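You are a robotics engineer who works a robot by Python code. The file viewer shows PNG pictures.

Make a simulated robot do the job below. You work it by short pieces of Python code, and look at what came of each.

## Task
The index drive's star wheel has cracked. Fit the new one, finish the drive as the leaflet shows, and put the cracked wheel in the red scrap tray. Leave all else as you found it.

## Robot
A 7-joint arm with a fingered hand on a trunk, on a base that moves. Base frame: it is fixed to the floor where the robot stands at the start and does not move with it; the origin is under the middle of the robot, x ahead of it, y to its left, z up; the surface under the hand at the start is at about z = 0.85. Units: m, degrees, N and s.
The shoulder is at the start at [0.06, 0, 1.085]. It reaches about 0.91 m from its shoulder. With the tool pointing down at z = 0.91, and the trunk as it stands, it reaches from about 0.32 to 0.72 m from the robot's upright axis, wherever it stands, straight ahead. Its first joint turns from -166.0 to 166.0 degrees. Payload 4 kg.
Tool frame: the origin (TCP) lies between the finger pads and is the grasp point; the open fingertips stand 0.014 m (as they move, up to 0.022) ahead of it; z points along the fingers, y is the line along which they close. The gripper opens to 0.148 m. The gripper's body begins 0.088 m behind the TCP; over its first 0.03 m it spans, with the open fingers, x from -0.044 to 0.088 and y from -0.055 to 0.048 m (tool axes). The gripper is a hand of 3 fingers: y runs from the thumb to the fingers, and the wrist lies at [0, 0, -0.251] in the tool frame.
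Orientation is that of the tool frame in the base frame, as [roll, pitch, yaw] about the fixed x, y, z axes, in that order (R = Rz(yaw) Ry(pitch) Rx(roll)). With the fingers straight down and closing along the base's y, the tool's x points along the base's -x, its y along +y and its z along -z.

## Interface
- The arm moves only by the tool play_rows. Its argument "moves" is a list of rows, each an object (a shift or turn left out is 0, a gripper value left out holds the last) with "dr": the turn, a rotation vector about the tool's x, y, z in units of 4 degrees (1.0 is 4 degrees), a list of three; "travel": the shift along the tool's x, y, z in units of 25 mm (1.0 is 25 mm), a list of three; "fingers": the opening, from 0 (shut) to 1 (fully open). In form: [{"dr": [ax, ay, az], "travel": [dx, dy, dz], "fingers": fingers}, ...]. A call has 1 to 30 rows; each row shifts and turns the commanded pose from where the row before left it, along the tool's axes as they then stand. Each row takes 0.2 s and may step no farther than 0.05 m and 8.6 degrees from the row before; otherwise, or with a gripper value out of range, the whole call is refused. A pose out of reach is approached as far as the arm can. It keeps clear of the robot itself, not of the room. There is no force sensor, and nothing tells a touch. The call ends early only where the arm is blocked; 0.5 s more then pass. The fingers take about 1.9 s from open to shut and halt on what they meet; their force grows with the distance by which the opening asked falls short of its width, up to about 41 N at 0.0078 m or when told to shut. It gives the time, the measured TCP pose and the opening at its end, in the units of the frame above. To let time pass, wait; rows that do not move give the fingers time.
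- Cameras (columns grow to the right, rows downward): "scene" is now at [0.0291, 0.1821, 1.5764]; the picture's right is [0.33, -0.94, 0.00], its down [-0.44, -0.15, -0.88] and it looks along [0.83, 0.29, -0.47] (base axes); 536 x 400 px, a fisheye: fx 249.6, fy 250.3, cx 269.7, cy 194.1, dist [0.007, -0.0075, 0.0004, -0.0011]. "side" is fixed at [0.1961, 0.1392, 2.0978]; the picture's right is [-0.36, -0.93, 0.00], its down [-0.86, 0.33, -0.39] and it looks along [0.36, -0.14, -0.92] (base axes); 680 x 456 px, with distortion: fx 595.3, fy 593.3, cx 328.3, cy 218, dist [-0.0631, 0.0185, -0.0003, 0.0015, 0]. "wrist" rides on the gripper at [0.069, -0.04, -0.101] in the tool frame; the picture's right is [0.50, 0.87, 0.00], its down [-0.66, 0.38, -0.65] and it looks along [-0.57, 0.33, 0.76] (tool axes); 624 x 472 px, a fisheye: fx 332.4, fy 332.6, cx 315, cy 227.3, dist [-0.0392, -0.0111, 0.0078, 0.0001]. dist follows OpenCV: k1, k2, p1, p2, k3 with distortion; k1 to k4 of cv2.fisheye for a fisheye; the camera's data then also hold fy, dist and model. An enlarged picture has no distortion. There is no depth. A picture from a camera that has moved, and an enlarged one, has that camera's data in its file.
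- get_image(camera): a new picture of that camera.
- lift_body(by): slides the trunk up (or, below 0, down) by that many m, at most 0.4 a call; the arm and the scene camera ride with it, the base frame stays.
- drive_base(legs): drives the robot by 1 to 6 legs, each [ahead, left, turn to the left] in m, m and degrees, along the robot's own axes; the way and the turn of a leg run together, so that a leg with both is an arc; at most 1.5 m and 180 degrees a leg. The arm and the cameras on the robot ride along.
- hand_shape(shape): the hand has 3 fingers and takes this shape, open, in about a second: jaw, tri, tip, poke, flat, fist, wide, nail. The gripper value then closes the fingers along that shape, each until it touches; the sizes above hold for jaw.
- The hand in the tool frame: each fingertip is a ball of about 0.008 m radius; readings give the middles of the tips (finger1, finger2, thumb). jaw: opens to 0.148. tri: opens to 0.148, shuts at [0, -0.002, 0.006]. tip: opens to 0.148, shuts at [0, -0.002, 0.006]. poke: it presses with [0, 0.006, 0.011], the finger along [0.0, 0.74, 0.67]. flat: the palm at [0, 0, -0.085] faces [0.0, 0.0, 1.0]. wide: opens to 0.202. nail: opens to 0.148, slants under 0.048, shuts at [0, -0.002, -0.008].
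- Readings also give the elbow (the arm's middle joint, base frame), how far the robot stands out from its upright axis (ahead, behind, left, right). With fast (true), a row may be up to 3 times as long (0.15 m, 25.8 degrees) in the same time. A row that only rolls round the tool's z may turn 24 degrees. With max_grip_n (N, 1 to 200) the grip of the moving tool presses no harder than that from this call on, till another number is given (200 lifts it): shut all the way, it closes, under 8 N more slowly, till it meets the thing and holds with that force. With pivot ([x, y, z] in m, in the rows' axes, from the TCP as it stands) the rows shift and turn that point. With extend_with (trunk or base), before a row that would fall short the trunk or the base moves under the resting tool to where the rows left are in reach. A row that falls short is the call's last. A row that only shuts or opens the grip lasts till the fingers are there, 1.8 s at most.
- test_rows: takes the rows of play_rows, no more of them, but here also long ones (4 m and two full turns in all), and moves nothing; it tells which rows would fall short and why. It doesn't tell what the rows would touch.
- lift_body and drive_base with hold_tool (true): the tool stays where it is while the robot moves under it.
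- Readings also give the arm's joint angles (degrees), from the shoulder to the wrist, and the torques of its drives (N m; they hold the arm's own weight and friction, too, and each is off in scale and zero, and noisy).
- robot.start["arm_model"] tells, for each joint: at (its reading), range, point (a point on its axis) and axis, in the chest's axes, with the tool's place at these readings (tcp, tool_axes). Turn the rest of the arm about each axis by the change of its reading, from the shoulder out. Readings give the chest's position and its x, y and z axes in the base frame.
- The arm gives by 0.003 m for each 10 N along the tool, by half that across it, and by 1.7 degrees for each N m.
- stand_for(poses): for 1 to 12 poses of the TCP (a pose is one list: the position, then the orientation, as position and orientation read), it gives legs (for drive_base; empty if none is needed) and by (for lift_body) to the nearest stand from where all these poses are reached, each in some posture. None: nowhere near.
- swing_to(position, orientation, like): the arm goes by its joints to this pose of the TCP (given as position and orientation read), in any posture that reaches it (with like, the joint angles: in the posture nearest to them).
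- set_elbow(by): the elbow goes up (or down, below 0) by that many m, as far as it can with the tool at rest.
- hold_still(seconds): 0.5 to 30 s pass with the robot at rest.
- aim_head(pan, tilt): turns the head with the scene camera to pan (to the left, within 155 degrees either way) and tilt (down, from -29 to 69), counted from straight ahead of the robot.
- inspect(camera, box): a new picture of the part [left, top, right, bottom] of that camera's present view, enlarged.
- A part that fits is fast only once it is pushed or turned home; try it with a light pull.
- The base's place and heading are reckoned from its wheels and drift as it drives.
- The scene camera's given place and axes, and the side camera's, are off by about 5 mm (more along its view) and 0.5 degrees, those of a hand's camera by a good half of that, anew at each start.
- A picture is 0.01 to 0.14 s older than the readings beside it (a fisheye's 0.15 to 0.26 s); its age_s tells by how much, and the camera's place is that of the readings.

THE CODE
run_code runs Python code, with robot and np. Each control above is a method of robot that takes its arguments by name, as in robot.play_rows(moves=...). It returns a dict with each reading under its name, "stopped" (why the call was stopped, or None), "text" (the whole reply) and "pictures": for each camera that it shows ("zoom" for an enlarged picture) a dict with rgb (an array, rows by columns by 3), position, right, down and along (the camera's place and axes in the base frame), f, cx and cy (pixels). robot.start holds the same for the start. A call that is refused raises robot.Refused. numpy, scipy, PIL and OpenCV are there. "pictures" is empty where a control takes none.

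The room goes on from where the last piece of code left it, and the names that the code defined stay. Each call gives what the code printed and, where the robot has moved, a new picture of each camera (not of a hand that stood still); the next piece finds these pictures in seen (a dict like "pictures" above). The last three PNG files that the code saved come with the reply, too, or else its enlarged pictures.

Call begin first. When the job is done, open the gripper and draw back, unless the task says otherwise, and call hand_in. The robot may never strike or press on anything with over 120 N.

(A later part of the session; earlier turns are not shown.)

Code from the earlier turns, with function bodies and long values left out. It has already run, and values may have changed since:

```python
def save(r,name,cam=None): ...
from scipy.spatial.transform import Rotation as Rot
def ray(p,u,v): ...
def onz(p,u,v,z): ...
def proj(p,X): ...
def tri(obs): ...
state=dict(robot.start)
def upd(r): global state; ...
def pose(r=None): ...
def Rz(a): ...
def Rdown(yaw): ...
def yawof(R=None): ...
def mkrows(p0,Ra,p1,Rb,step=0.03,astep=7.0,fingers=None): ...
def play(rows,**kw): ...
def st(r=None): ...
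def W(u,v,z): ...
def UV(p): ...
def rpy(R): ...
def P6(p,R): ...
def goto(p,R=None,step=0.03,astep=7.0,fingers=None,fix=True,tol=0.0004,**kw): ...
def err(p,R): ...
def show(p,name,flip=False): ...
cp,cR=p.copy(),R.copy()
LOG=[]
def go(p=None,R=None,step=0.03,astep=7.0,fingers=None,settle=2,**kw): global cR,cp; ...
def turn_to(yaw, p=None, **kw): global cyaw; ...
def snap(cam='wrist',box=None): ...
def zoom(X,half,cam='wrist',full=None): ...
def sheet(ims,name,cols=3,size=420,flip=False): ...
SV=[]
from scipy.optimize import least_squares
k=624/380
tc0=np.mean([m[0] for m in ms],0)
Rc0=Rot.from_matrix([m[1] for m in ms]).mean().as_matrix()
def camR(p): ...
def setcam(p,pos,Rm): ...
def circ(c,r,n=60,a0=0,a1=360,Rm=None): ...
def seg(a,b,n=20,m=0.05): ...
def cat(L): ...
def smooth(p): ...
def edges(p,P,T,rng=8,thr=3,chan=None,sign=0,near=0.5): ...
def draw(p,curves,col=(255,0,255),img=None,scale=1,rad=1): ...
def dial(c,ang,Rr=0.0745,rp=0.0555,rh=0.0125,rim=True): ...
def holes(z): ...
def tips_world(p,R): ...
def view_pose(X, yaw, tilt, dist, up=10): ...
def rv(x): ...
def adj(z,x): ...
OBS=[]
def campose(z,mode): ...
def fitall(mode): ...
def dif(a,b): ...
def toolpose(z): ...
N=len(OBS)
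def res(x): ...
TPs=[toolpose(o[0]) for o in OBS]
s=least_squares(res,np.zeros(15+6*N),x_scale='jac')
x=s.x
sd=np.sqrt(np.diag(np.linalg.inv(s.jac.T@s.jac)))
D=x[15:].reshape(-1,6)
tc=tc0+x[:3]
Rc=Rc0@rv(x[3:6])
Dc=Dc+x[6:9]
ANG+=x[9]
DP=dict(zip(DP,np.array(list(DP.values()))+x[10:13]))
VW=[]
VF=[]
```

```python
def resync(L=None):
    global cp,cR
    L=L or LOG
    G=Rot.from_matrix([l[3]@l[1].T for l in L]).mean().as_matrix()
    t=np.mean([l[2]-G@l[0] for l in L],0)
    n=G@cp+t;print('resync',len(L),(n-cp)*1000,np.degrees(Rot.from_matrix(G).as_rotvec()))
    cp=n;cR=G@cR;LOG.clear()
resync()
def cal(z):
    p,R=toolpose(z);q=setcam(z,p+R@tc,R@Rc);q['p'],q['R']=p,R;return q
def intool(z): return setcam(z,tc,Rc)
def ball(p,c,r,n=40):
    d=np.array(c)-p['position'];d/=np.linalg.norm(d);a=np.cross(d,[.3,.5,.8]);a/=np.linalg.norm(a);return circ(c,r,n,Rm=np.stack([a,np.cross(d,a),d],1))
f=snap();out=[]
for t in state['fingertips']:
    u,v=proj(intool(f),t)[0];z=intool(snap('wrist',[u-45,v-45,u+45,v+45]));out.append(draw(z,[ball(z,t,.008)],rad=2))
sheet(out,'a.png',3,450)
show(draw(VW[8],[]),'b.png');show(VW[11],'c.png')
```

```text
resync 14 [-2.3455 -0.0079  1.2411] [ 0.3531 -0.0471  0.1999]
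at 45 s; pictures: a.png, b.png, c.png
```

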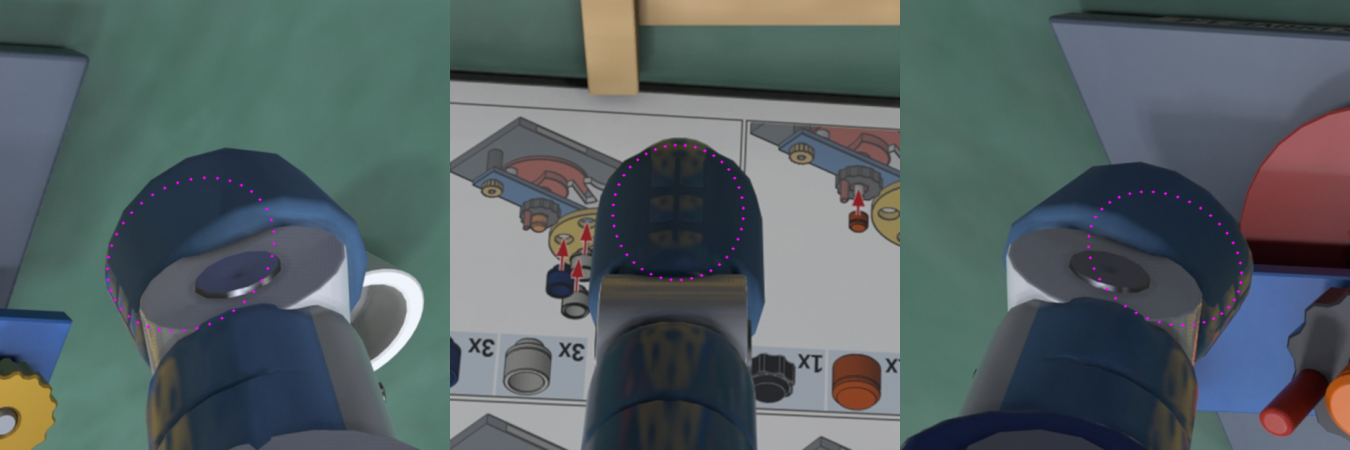

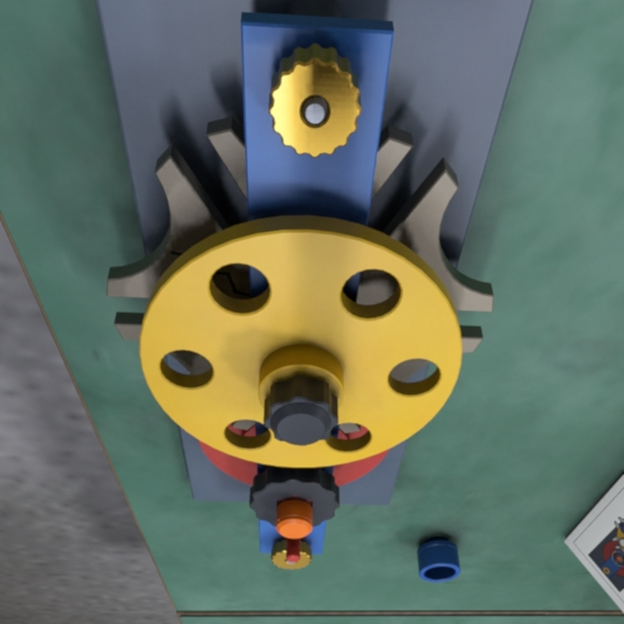

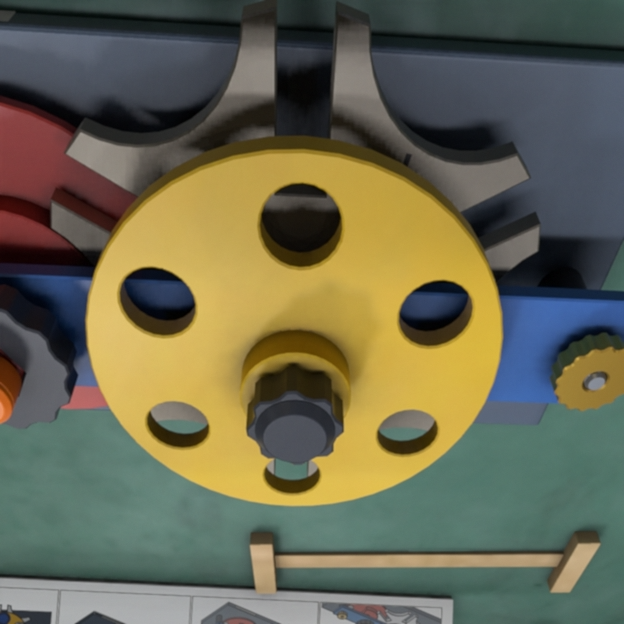

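```python
L0=W(.86,0.0,.93)
p,R=view_pose(L0,-47.4,25,.42,15);print(UV(p),tips_world(p,R))
go(p,R)
f=cal(snap());show(f,'a.png',True)
```

```text
[0.6488 0.0007 1.138 ] [[ 0.6077 -0.1157  1.1153]
 [ 0.6918 -0.2164  1.1669]
 [ 0.5652 -0.2517  1.1145]]
at 47 s; pictures: scene, wrist, side, a.png
```

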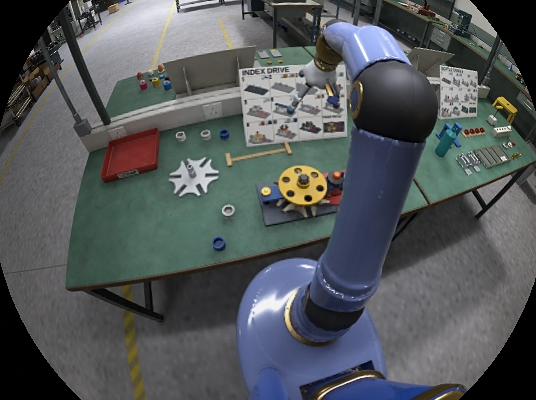

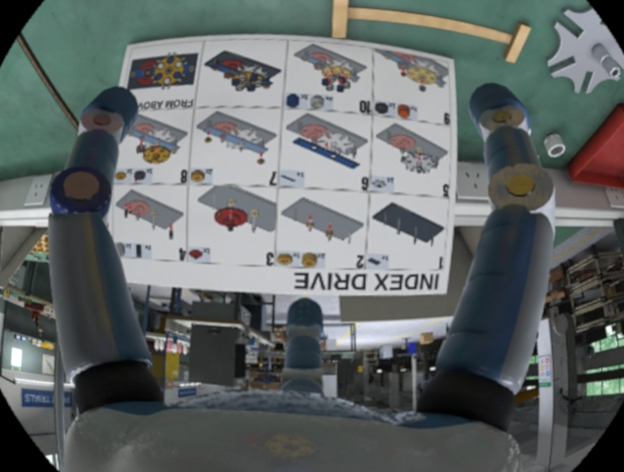

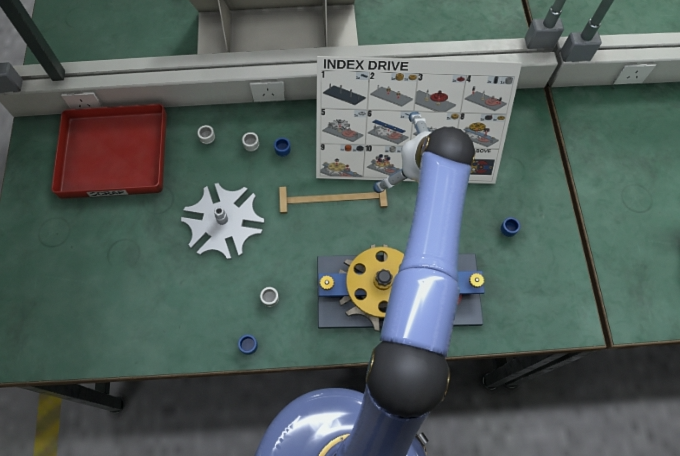

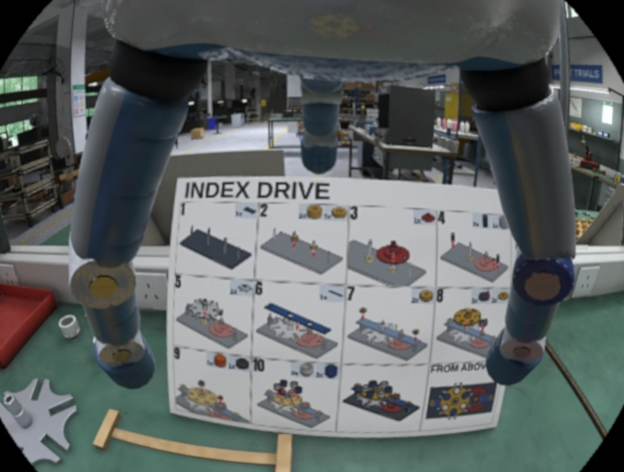

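```python
cs=[(408,226),(325,224),(233,222),(150,222),(412,150),(327,147),(237,147),(158,148),(412,82),(329,76),(243,74),(165,74)]
LP=[snap('wrist',[u-47,v-47,u+47,v+47]) for u,v in cs]
sheet(LP[:4],'a.png',2,624,True);sheet(LP[4:8],'b.png',2,624,True);sheet(LP[8:],'c.png',2,624,True)
```

```text
at 47 s; pictures: a.png, b.png, c.png
```

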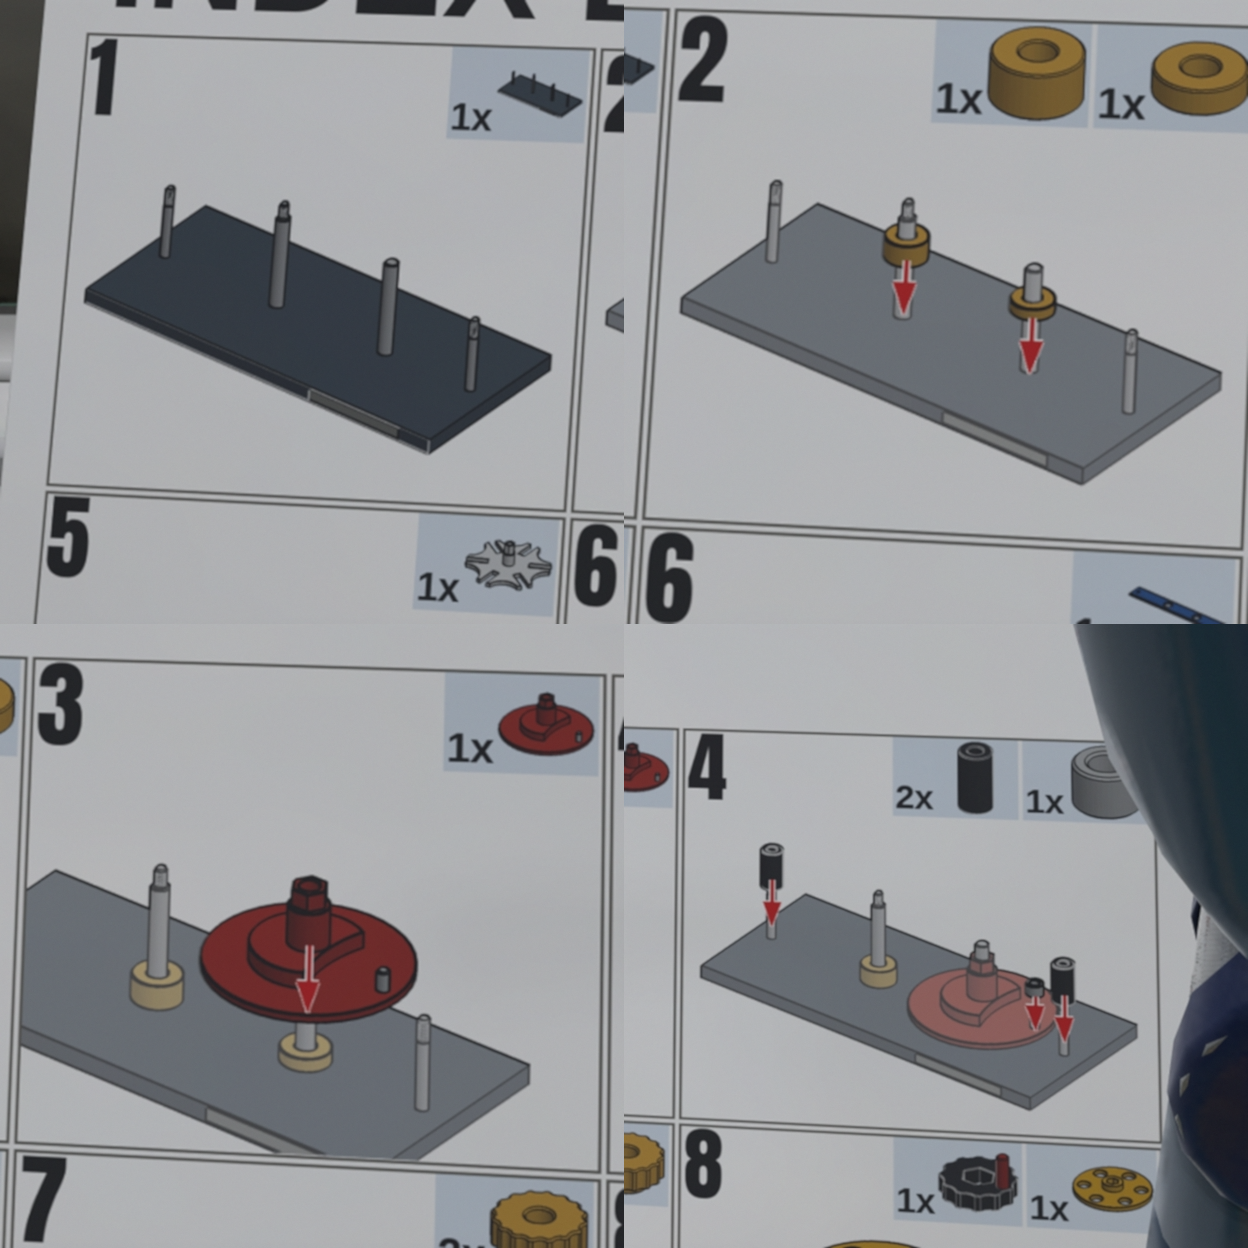

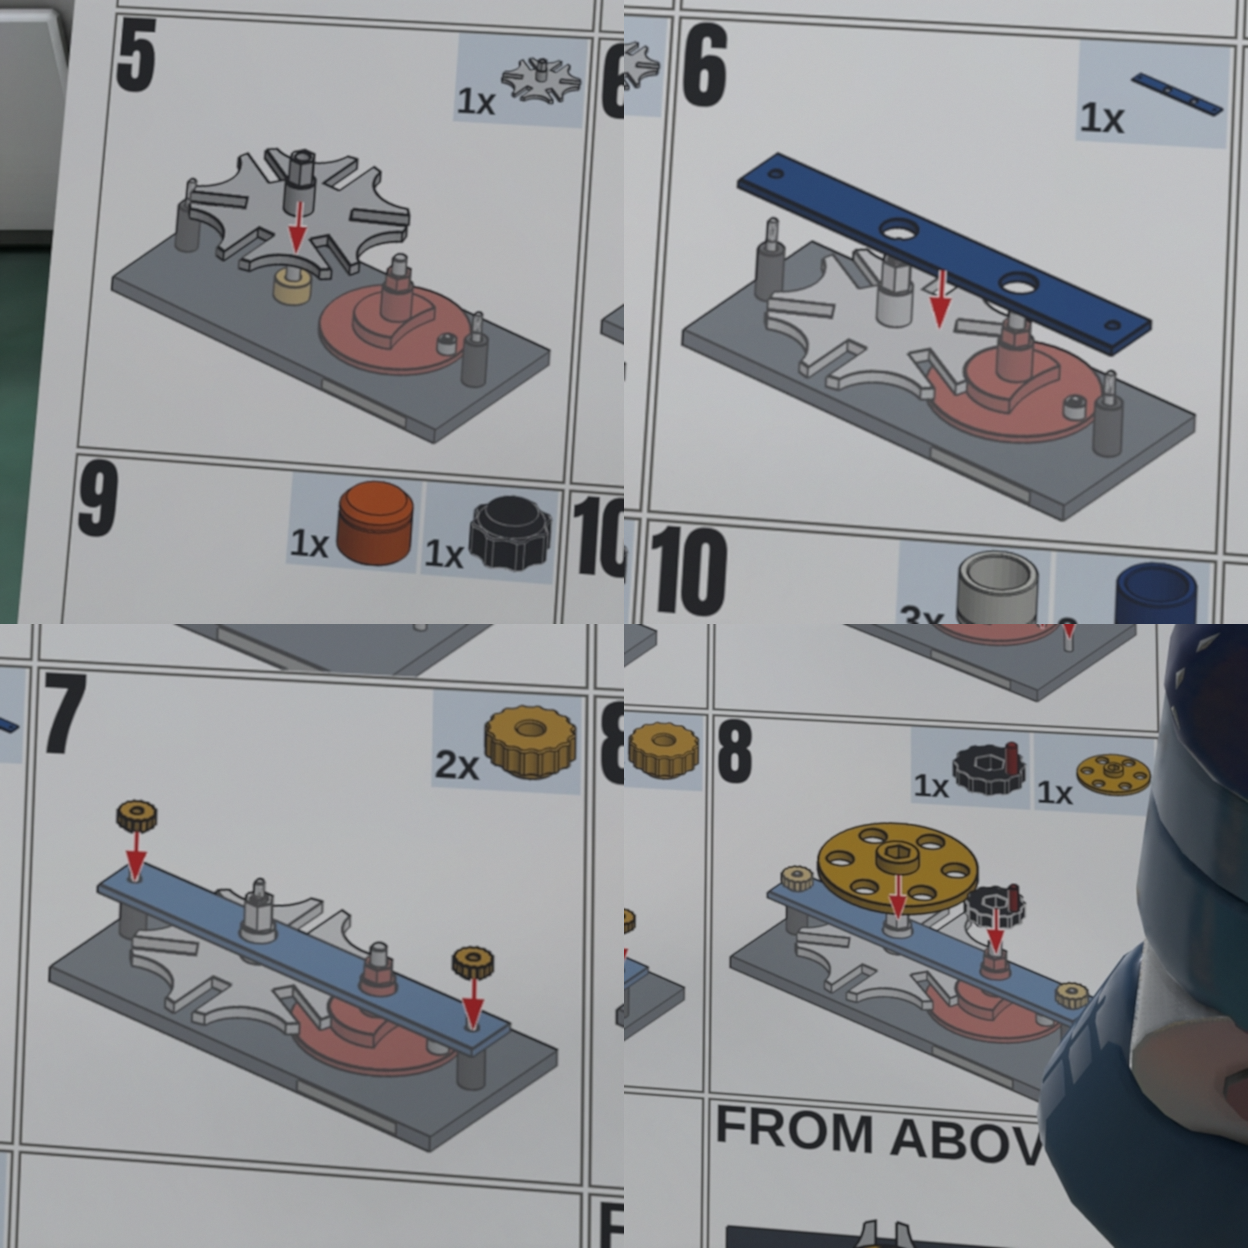

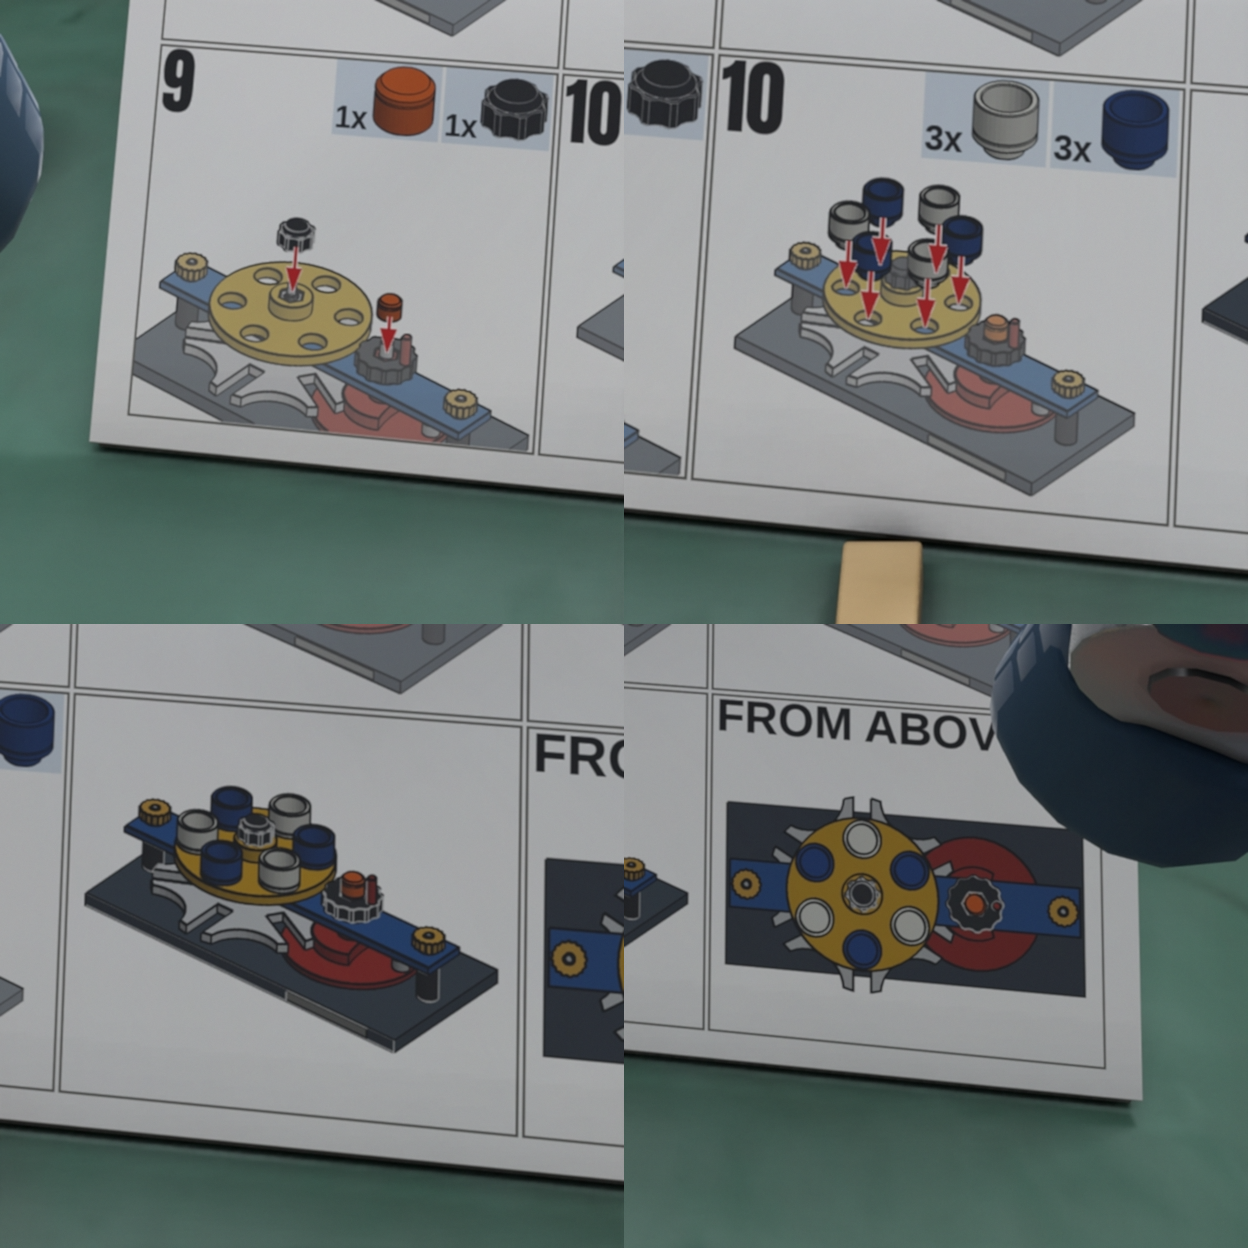

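```python
def locate(z,model,sg=0,chan=None,rngs=(6,3,3),thr=6,verbose=True,sp=.0005,sr=.05):
    # refine camera pose of calibrated picture z against known curves; returns correction (6)
    P,T=model;q=z;x=np.zeros(6);o=z.get('p',z['position'])
    def mk(x,z=z): 
        Rm=rv(x[3:]);return setcam(z,o+x[:3]+Rm@(z['position']-o),Rm@camR(z))
    smooth(z)
    for rng in rngs:
        e,n,ok=edges(mk(x),P,T,rng,thr,chan=chan,sign=sg,near=.3)
        s=least_squares(lambda x:np.r_[((proj(mk(x),P)-e)*n).sum(1)[ok],x[:3]/sp*.6,x[3:]/np.radians(sr)*.6],x,loss='soft_l1',f_scale=.7,x_scale=1e-3);x=s.x
    if verbose: print('locate n',ok.sum(),'med %.2f'%np.median(np.abs(s.fun)),x[:3]*1000,np.degrees(x[3:]))
    return x
def apply(z,x):
    o=z['p'];Rm=rv(x[3:]);q=setcam(z,o+x[:3]+Rm@(z['position']-o),Rm@camR(z));q['p']=o+x[:3];q['R']=Rm@z['R'];return q
def czoom(f,X,half):
    u,v=proj(f,X)[0];H,Wd=f['rgb'].shape[:2];u=np.clip(u,half,Wd-half);v=np.clip(v,half,H-half)
    return cal(snap('wrist',[u-half,v-half,u+half,v+half]))
sgD=np.r_[np.ones(144),-np.ones(90)]
def dial_fix(f): return locate(czoom(f,Dc,125),cat(dial(Dc,ANG,**DP)),sgD,[.6,.6,-.5],(8,4,3),8)
DA=ANG-90
Xd=Rz(DA)@np.array([1,0,0.]);Yd=Rz(DA)@np.array([0,1,0.]);Od=np.r_[Dc[:2],0]
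def Dv(x,y,z): return Od+x*Xd+y*Yd+np.array([0,0,z])
def toD(p): d=np.array(p)-Od;return np.array([d@Xd,d@Yd,d[2]])
X,e=tri([(VW[8],315,112),(VW[11],596,381),(VW[10],593,332)]);print('nut1',toD(X),e)
X,e=tri([(VW[8],300,423),(VW[11],295,433),(VW[10],295,338)]);print('knob',toD(X),e)
X,e=tri([(VW[8],294,523),(VW[6],(1118-760)*k,(610-380)*k),(VW[3],(1195-1140)*k,293*k)]);print('cap',toD(X),e)
X,e=tri([(VW[5],(709-380)*k,(722-380)*k),(VW[8],291,558)]);print('nut2',toD(X),e)
MV=[]
go(W(.5,0,1.1),Rdown(-47.4))
for yaw,tilt,X,dist in [(-50,10,Dv(.11,0,.92),.27),(-50,-20,Dv(.11,0,.92),.27),(25,10,Dv(.13,0,.92),.25)]:
    p,R=view_pose(X,yaw,tilt,dist,15);print(UV(p),tips_world(p,R)[:,2]);go(p,R);cyaw=yaw
    f=cal(snap());x=dial_fix(f)
    MV.append([apply(q,x) for q in (f,czoom(f,Dv(.11,0,.93),60),czoom(f,Dv(.195,0,.92),50),czoom(f,Dv(0,0,.95),50))])
sheet([m[i] for m in MV for i in (1,2,3)],'a.png',3,500,True)
```

```text
nut1 [-0.1148 -0.0003  0.9276] [0.0004, 0.0001, 0.0004]
knob [-0.0005 -0.      0.9607] [0.0003, 0.0004, 0.0002]
cap [ 0.1102 -0.0005  0.9447] [0.0015, 0.0005, 0.0013]
nut2 [0.1944 0.0008 0.9241] [0.0017, 0.0017]
[ 0.4211 -0.0445  1.054 ] [1.041  1.0622 1.0401]
locate n 185 med 0.11 [0.071  2.1097 0.589 ] [0.0125 0.0077 0.4263]
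[ 0.4963 -0.0479  1.0672] [1.0755 1.0339 1.0748]
locate n 176 med 0.13 [ 0.9255 -0.2757 -0.1189] [-0.0133 -0.0363  0.0773]
[ 0.4665 -0.116   1.0377] [1.0248 1.046  1.0239]
locate n 225 med 0.19 [-0.2249  0.4276  0.1749] [-0.0934 -0.0441  0.1753]
at 55 s; pictures: scene, wrist, side, a.png
```

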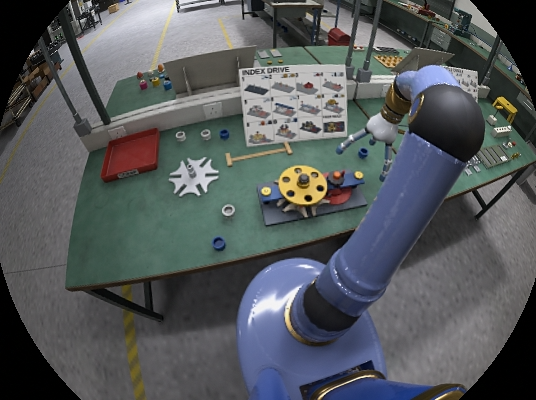

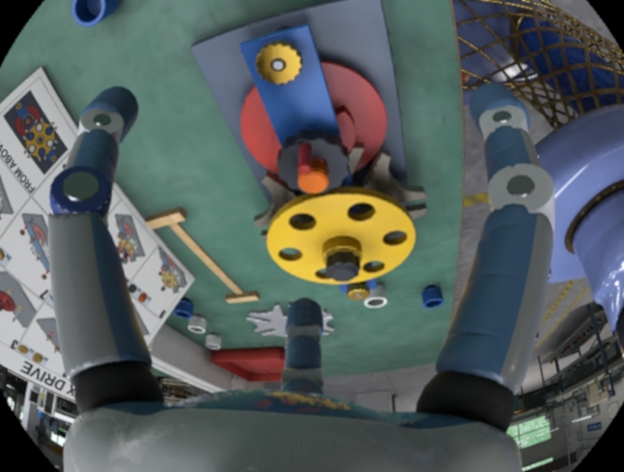

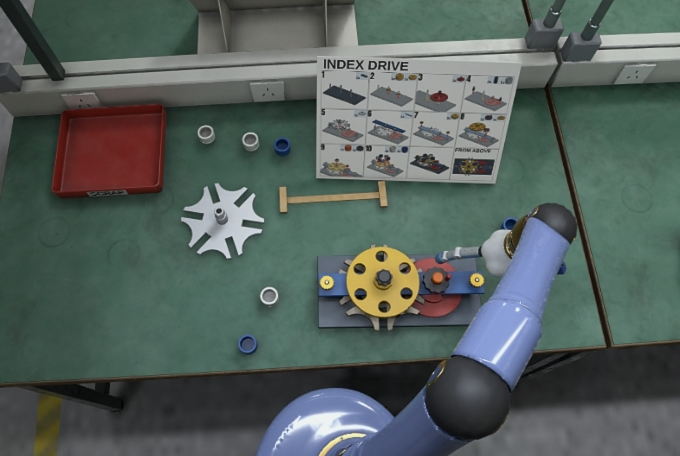

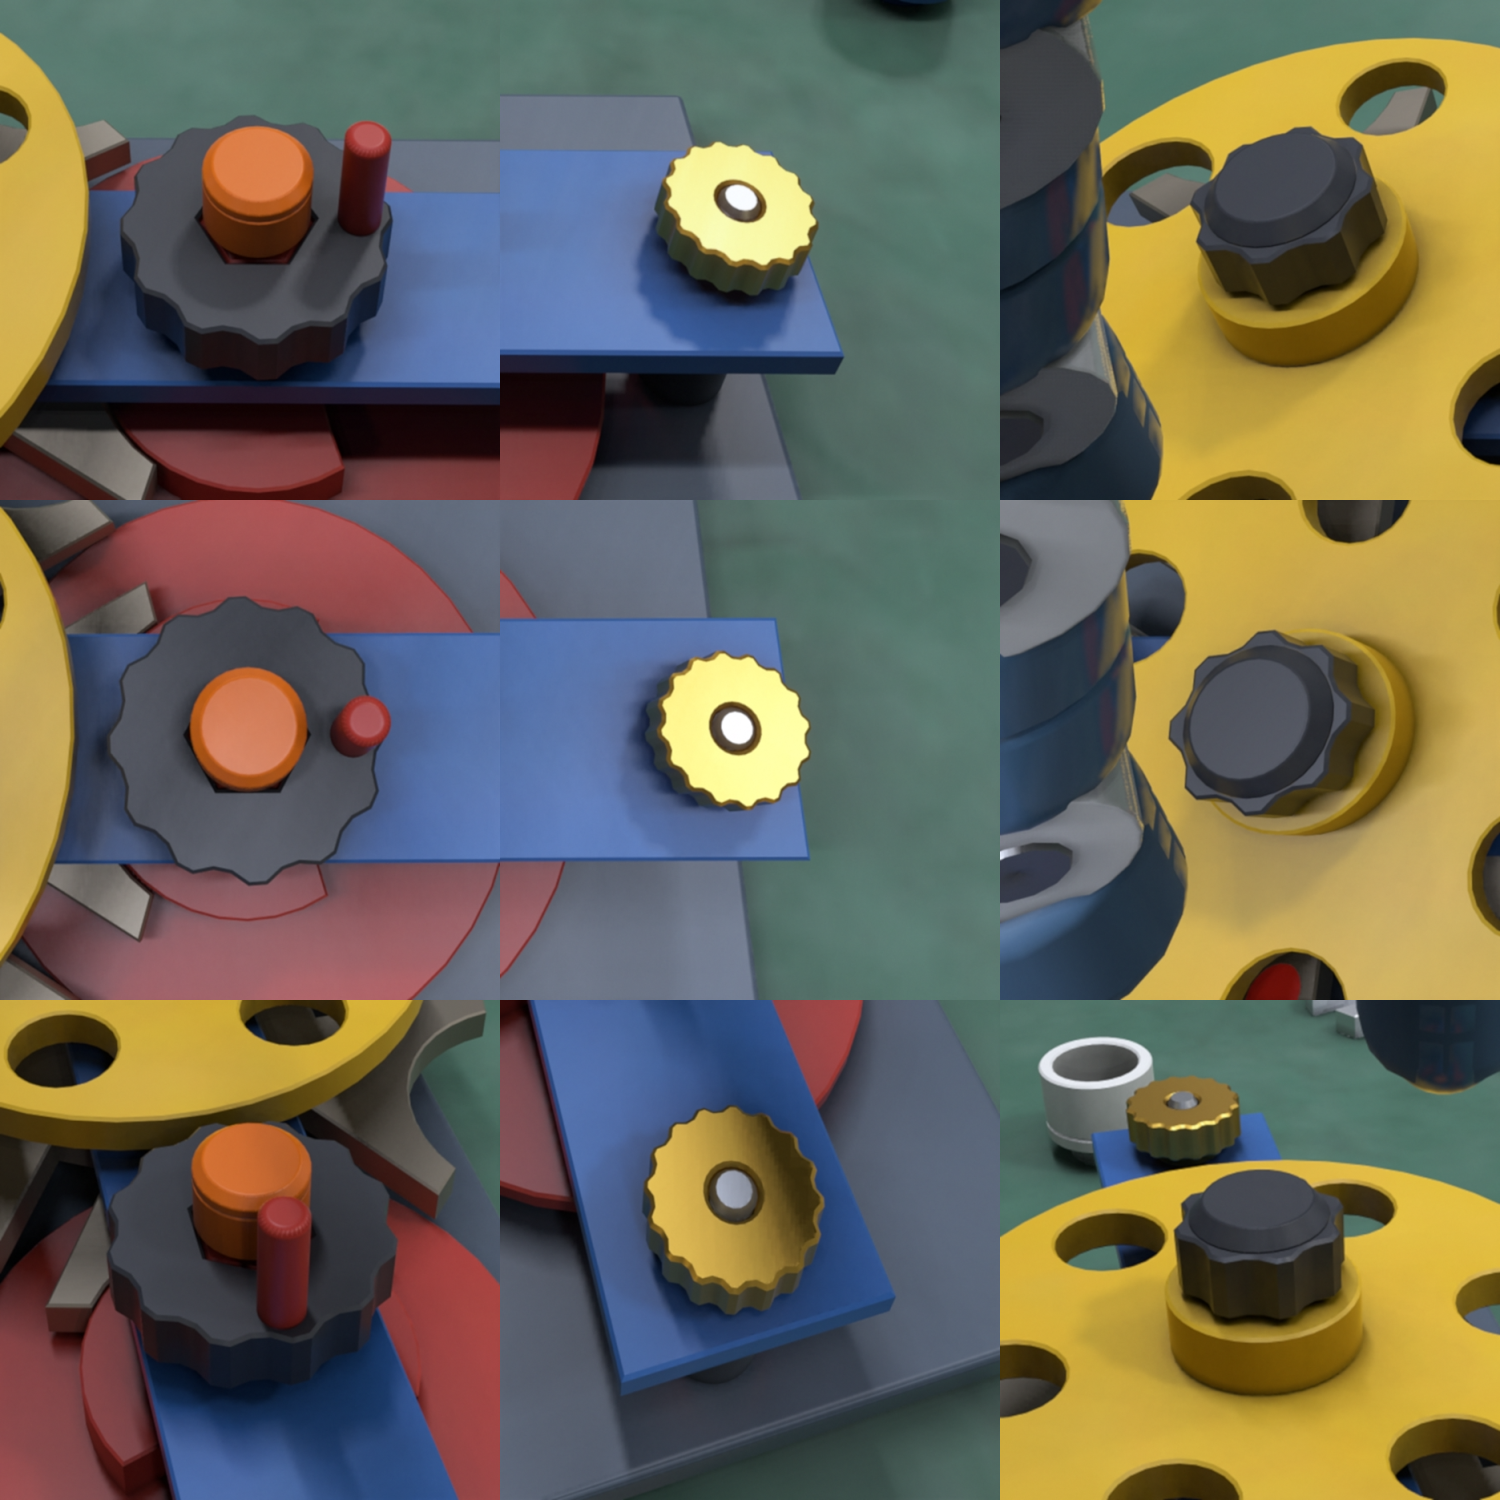

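```python
def sp(u,v,size=500,flip=True):
    u=(u%size+.5)*624/size-.5;v=(v%size+.5)*624/size-.5
    return (623-u,623-v) if flip else (u,v)
def T3(name,*o):
    X,e=tri([(p,)+sp(u,v) for p,u,v in o]);print(name,toD(X),e);return X
T3('cap',(MV[0][1],258,164),(MV[1][1],248,724),(MV[2][1],252,1160))
T3('handle',(MV[0][1],368,137),(MV[1][1],366,720),(MV[2][1],285,1214))
T3('stud2',(MV[0][2],741,197),(MV[1][2],737,727),(MV[2][2],734,1189))
T3('knob',(MV[0][3],1277,178),(MV[1][3],1252,720),(MV[2][3],1266,1202))
T3('bridge near R',(MV[0][2],842,354),(MV[1][2],809,858),(MV[2][2],623,1381))
T3('bridge near R bottom',(MV[0][2],836,374),(MV[2][2],622,1396))
T3('bridge far R',(MV[1][2],775,619),(MV[2][2],894,1296))
T3('hw hex near-left',(MV[0][1],226,264),(MV[1][1],215,792))
T3('hw hex near-right',(MV[0][1],290,264),(MV[1][1],281,792))
T3('lock disc corner',(MV[0][1],343,467),(MV[1][1],327,895),(MV[2][1],124,1463))
T3('star tip',(MV[0][1],105,121),(MV[1][1],147,584),(MV[2][1],455,1168))
for m in MV[:1]:
    print('plate far R',[toD(onz(m[2],*sp(680,97),z)) for z in (.855,.86,.865)])
show(MV[0][0],'a.png');show(MV[1][0],'b.png');show(VW[10],'c.png')
```

```text
cap [0.1096 0.0002 0.9513] [0.0001, 0.0001, 0.0001]
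handle [0.1305 0.     0.9599] [0.0001, 0.0, 0.0001]
stud2 [ 0.1945 -0.0001  0.9286] [0.0001, 0.0001, 0.0001]
knob [-0.0003  0.0006  0.9627] [0.0002, 0.0009, 0.001]
bridge near R [ 0.2113 -0.0237  0.9119] [0.0002, 0.0002, 0.0001]
bridge near R bottom [ 0.2116 -0.0239  0.9052] [0.0001, 0.0001]
bridge far R [0.2114 0.0235 0.912 ] [0.0, 0.0]
hw hex near-left [ 0.1034 -0.0109  0.9343] [0.0001, 0.0001]
hw hex near-right [ 0.1162 -0.011   0.9344] [0.0001, 0.0001]
lock disc corner [ 0.1279 -0.0307  0.8924] [0.0002, 0.0002, 0.0002]
star tip [0.0825 0.0451 0.9094] [0.009, 0.0106, 0.0094]
plate far R [array([0.2172, 0.0861, 0.855 ]), array([0.2152, 0.0819, 0.86  ]), array([0.2133, 0.0778, 0.865 ])]
at 55 s; pictures: a.png, b.png, c.png
```

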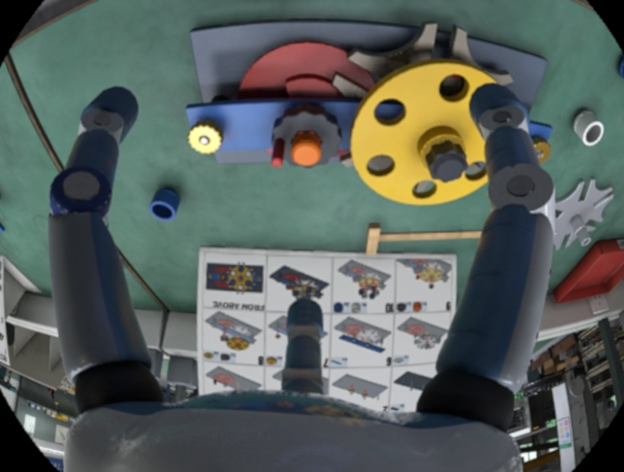

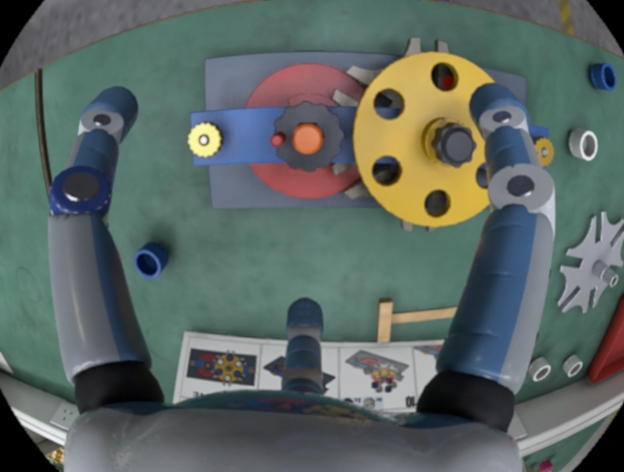

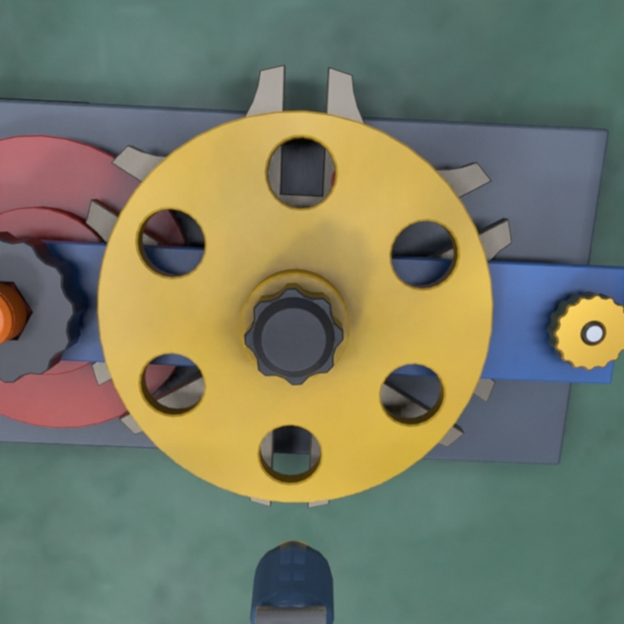

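```python
def fitmodel(views,fn,x0,rngs=(6,4,3),thr=3,prior=None,vis=None,fs=.5,chan=None,sign=0):
    x=np.array(x0,float)
    for rng in rngs:
        P,T=cat(fn(x));E=[]
        for v in views:
            e,n,ok=edges(v,P,T,rng,thr,chan=chan,sign=sign,near=.3)
            if vis is not None: ok&=vis(v,P)
            E.append((e,n,ok))
        def res(xx):
            P,_=cat(fn(xx));o=[((proj(v,P)-e)*n).sum(1)[ok] for v,(e,n,ok) in zip(views,E)]
            if prior is not None:o.append((xx-x0)/np.array(prior))
            return np.concatenate(o)
        s=least_squares(res,x,loss='cauchy',f_scale=fs,x_scale='jac');x=s.x
    print('fit n',len(s.fun),'med %.2f'%np.median(np.abs(s.fun)),'inl %.2f'%np.mean(np.abs(s.fun)<1),x)
    return x
def plate(x,n=40):
    x0,x1,y0,y1,z,a=x;M=Rz(a)
    c=[Dv(*(M@np.array(q))) for q in ((x0,y0,z),(x1,y0,z),(x1,y1,z),(x0,y1,z))]
    return [seg(c[i],c[(i+1)%4],n if i%2==0 else n//2,.02) for i in range(4)]
allv=VW+[m[i] for m in MV for i in (1,2)]
PL=fitmodel(allv,plate,[-.137,.213,-.078,.078,.864,0],(14,8,4,3),prior=[.01]*5+[2])
RD=fitmodel(allv,lambda x:[circ(Dv(x[0],x[1],x[2]),x[3],80)],[.1095,0,.881,.063],(14,8,4,3),prior=[.01]*4)
sheet([draw(v,plate(PL)+[circ(Dv(*RD[:3]),RD[3],80)],rad=1.5) for v in (VW[0],VW[2],VW[6],VW[10],MV[0][2],MV[2][2])],'a.png',3,520)
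```

```text
fit n 631 med 0.55 inl 0.76 [-0.1331  0.2131 -0.0785  0.0783  0.8644  0.0288]
fit n 436 med 0.47 inl 0.78 [0.11   0.     0.8802 0.0646]
at 55 s; pictures: a.png
```

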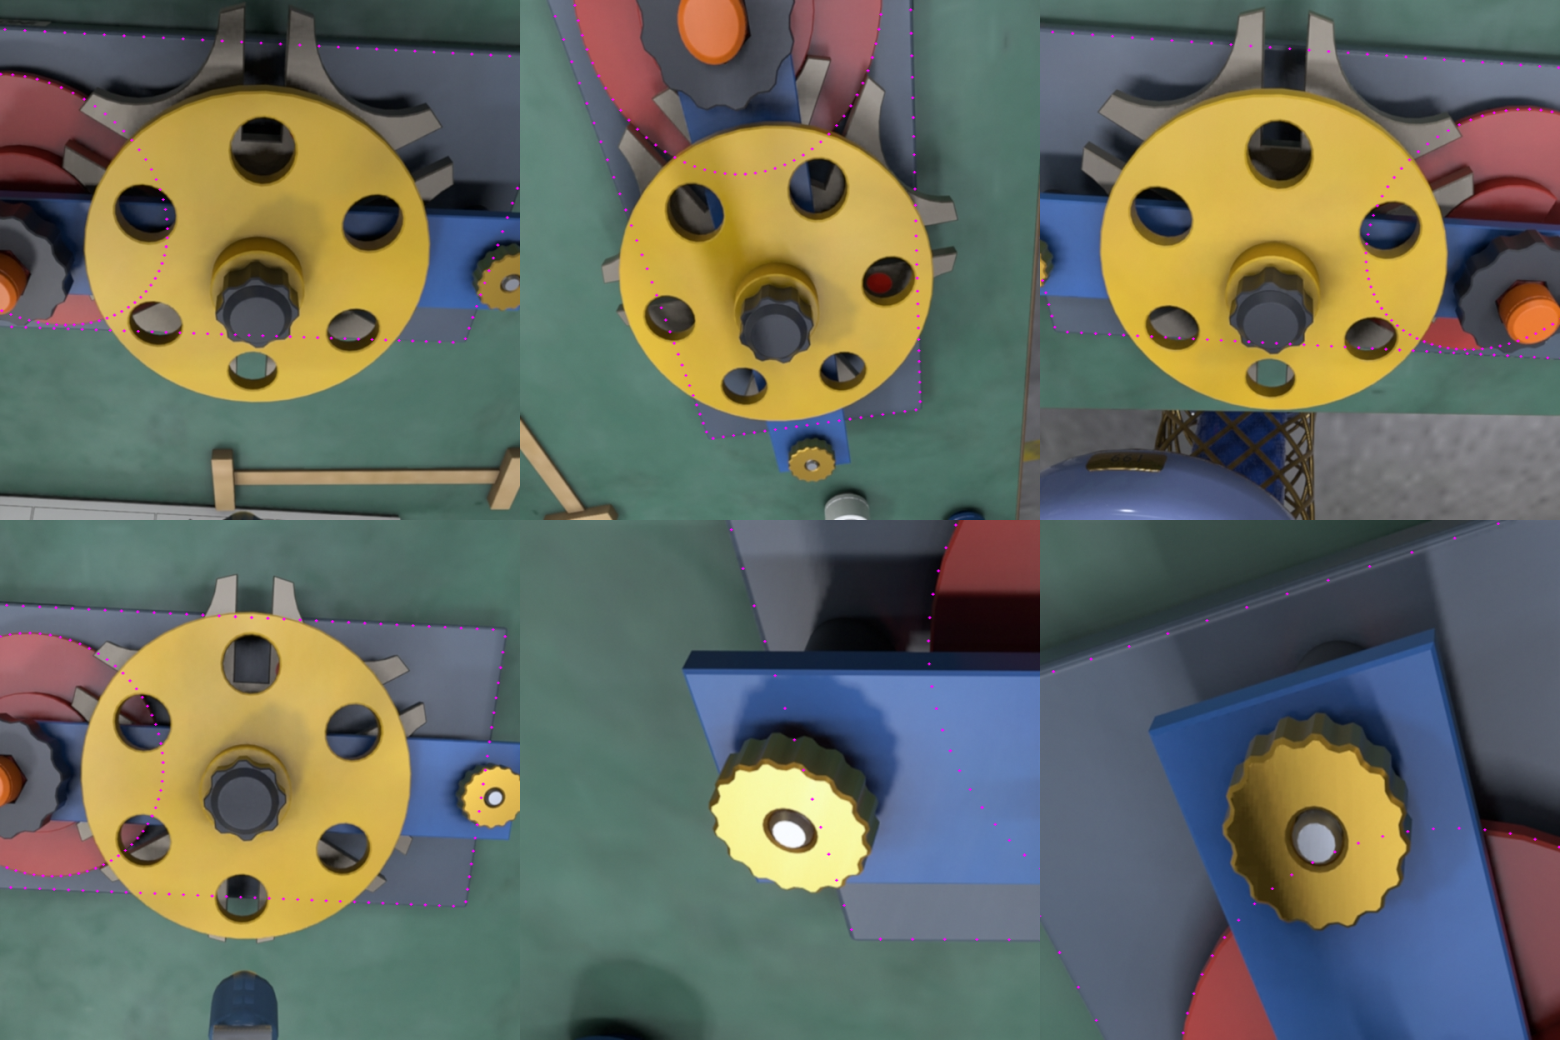

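```python
turn_to(-47.4,W(.5,.33,1.04))
upd(robot.aim_head(pan=15,tilt=48))
def grip(v,**kw):
    r=upd(robot.play_rows(moves=[{'fingers':float(v)}],**kw));return r
ims=[];ims2=[]
for sh in ('jaw','tri','tip','nail'):
    upd(robot.hand_shape(shape=sh))
    for v in (.5,.3,.2,.12,0.05):
        grip(v,max_grip_n=10);print(sh,v,state['grip_width'],state['fingertips'])
        if v==.2:
            ims.append(zoom(cp+[0,0,.03],45,'scene'));ims2.append(snap())
sheet(ims,'a.png',4,380);sheet(ims2,'b.png',2,624)
```

```text
jaw 0.5 0.0719 [[0.0367, 0.022, 0.0053], [-0.0371, 0.0216, 0.0061], [0.0004, -0.0454, 0.006]]
jaw 0.3 0.044 [[0.0252, 0.0139, 0.0056], [-0.0243, 0.0138, 0.0059], [-0.0002, -0.0299, 0.0058]]
jaw 0.2 0.0298 [[0.0169, 0.0097, 0.0044], [-0.0175, 0.0095, 0.005], [-0.0004, -0.0223, 0.0058]]
jaw 0.12 0.0187 [[0.0138, 0.0097, 0.0066], [-0.014, 0.0081, 0.0062], [-0.0001, -0.0171, 0.0064]]
jaw 0.05 0.0093 [[0.0061, 0.0037, 0.003], [-0.0056, 0.0035, 0.0032], [-0.0001, -0.008, 0.0031]]
tri 0.5 0.0725 [[0.0375, 0.022, 0.0055], [-0.0372, 0.022, 0.0063], [0.0, -0.0445, 0.0054]]
tri 0.3 0.0441 [[0.0255, 0.0139, 0.0049], [-0.0246, 0.0139, 0.0051], [0.0009, -0.0297, 0.0061]]
tri 0.2 0.0295 [[0.0193, 0.0113, 0.0058], [-0.0187, 0.0109, 0.0058], [0.0001, -0.0219, 0.0063]]
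tri 0.12 0.0185 [[0.0148, 0.0086, 0.0057], [-0.0141, 0.0081, 0.0064], [0.0003, -0.017, 0.0053]]
tri 0.05 0.008 [[0.0069, 0.0036, 0.0041], [-0.0075, 0.004, 0.0033], [-0.0003, -0.0089, 0.0037]]
tip 0.5 0.0733 [[0.0386, 0.0214, 0.0052], [-0.0381, 0.0216, 0.0068], [-0.0014, -0.0449, 0.0062]]
tip 0.3 0.0437 [[0.0253, 0.0142, 0.0067], [-0.0259, 0.0155, 0.0059], [0.0001, -0.0285, 0.0055]]
tip 0.2 0.028 [[0.0191, 0.0109, 0.0056], [-0.019, 0.0115, 0.0056], [0.0005, -0.023, 0.0057]]
tip 0.12 0.0197 [[0.0146, 0.009, 0.0057], [-0.0154, 0.0093, 0.0063], [0.0004, -0.0174, 0.0057]]
tip 0.05 0.0087 [[0.0094, 0.005, 0.0044], [-0.0095, 0.0055, 0.0049], [0.0005, -0.0108, 0.0049]]
nail 0.5 0.0734 [[0.0387, 0.0225, 0.006], [-0.0378, 0.0224, 0.0058], [-0.0002, -0.0455, 0.0062]]
nail 0.3 0.046 [[0.0256, 0.0137, -0.0093], [-0.0257, 0.0142, -0.0094], [0.0002, -0.0315, -0.0082]]
nail 0.2 0.0291 [[0.0186, 0.0105, -0.0087], [-0.0187, 0.011, -0.0099], [0.0004, -0.0226, -0.0076]]
nail 0.12 0.0183 [[0.0131, 0.0083, -0.0098], [-0.0134, 0.0075, -0.0089], [0.0005, -0.0175, -0.0094]]
nail 0.05 0.008 [[0.0068, 0.0055, -0.0118], [-0.0079, 0.0041, -0.0114], [0.0002, -0.0098, -0.0102]]
at 91 s; pictures: scene, wrist, side, a.png, b.png
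```

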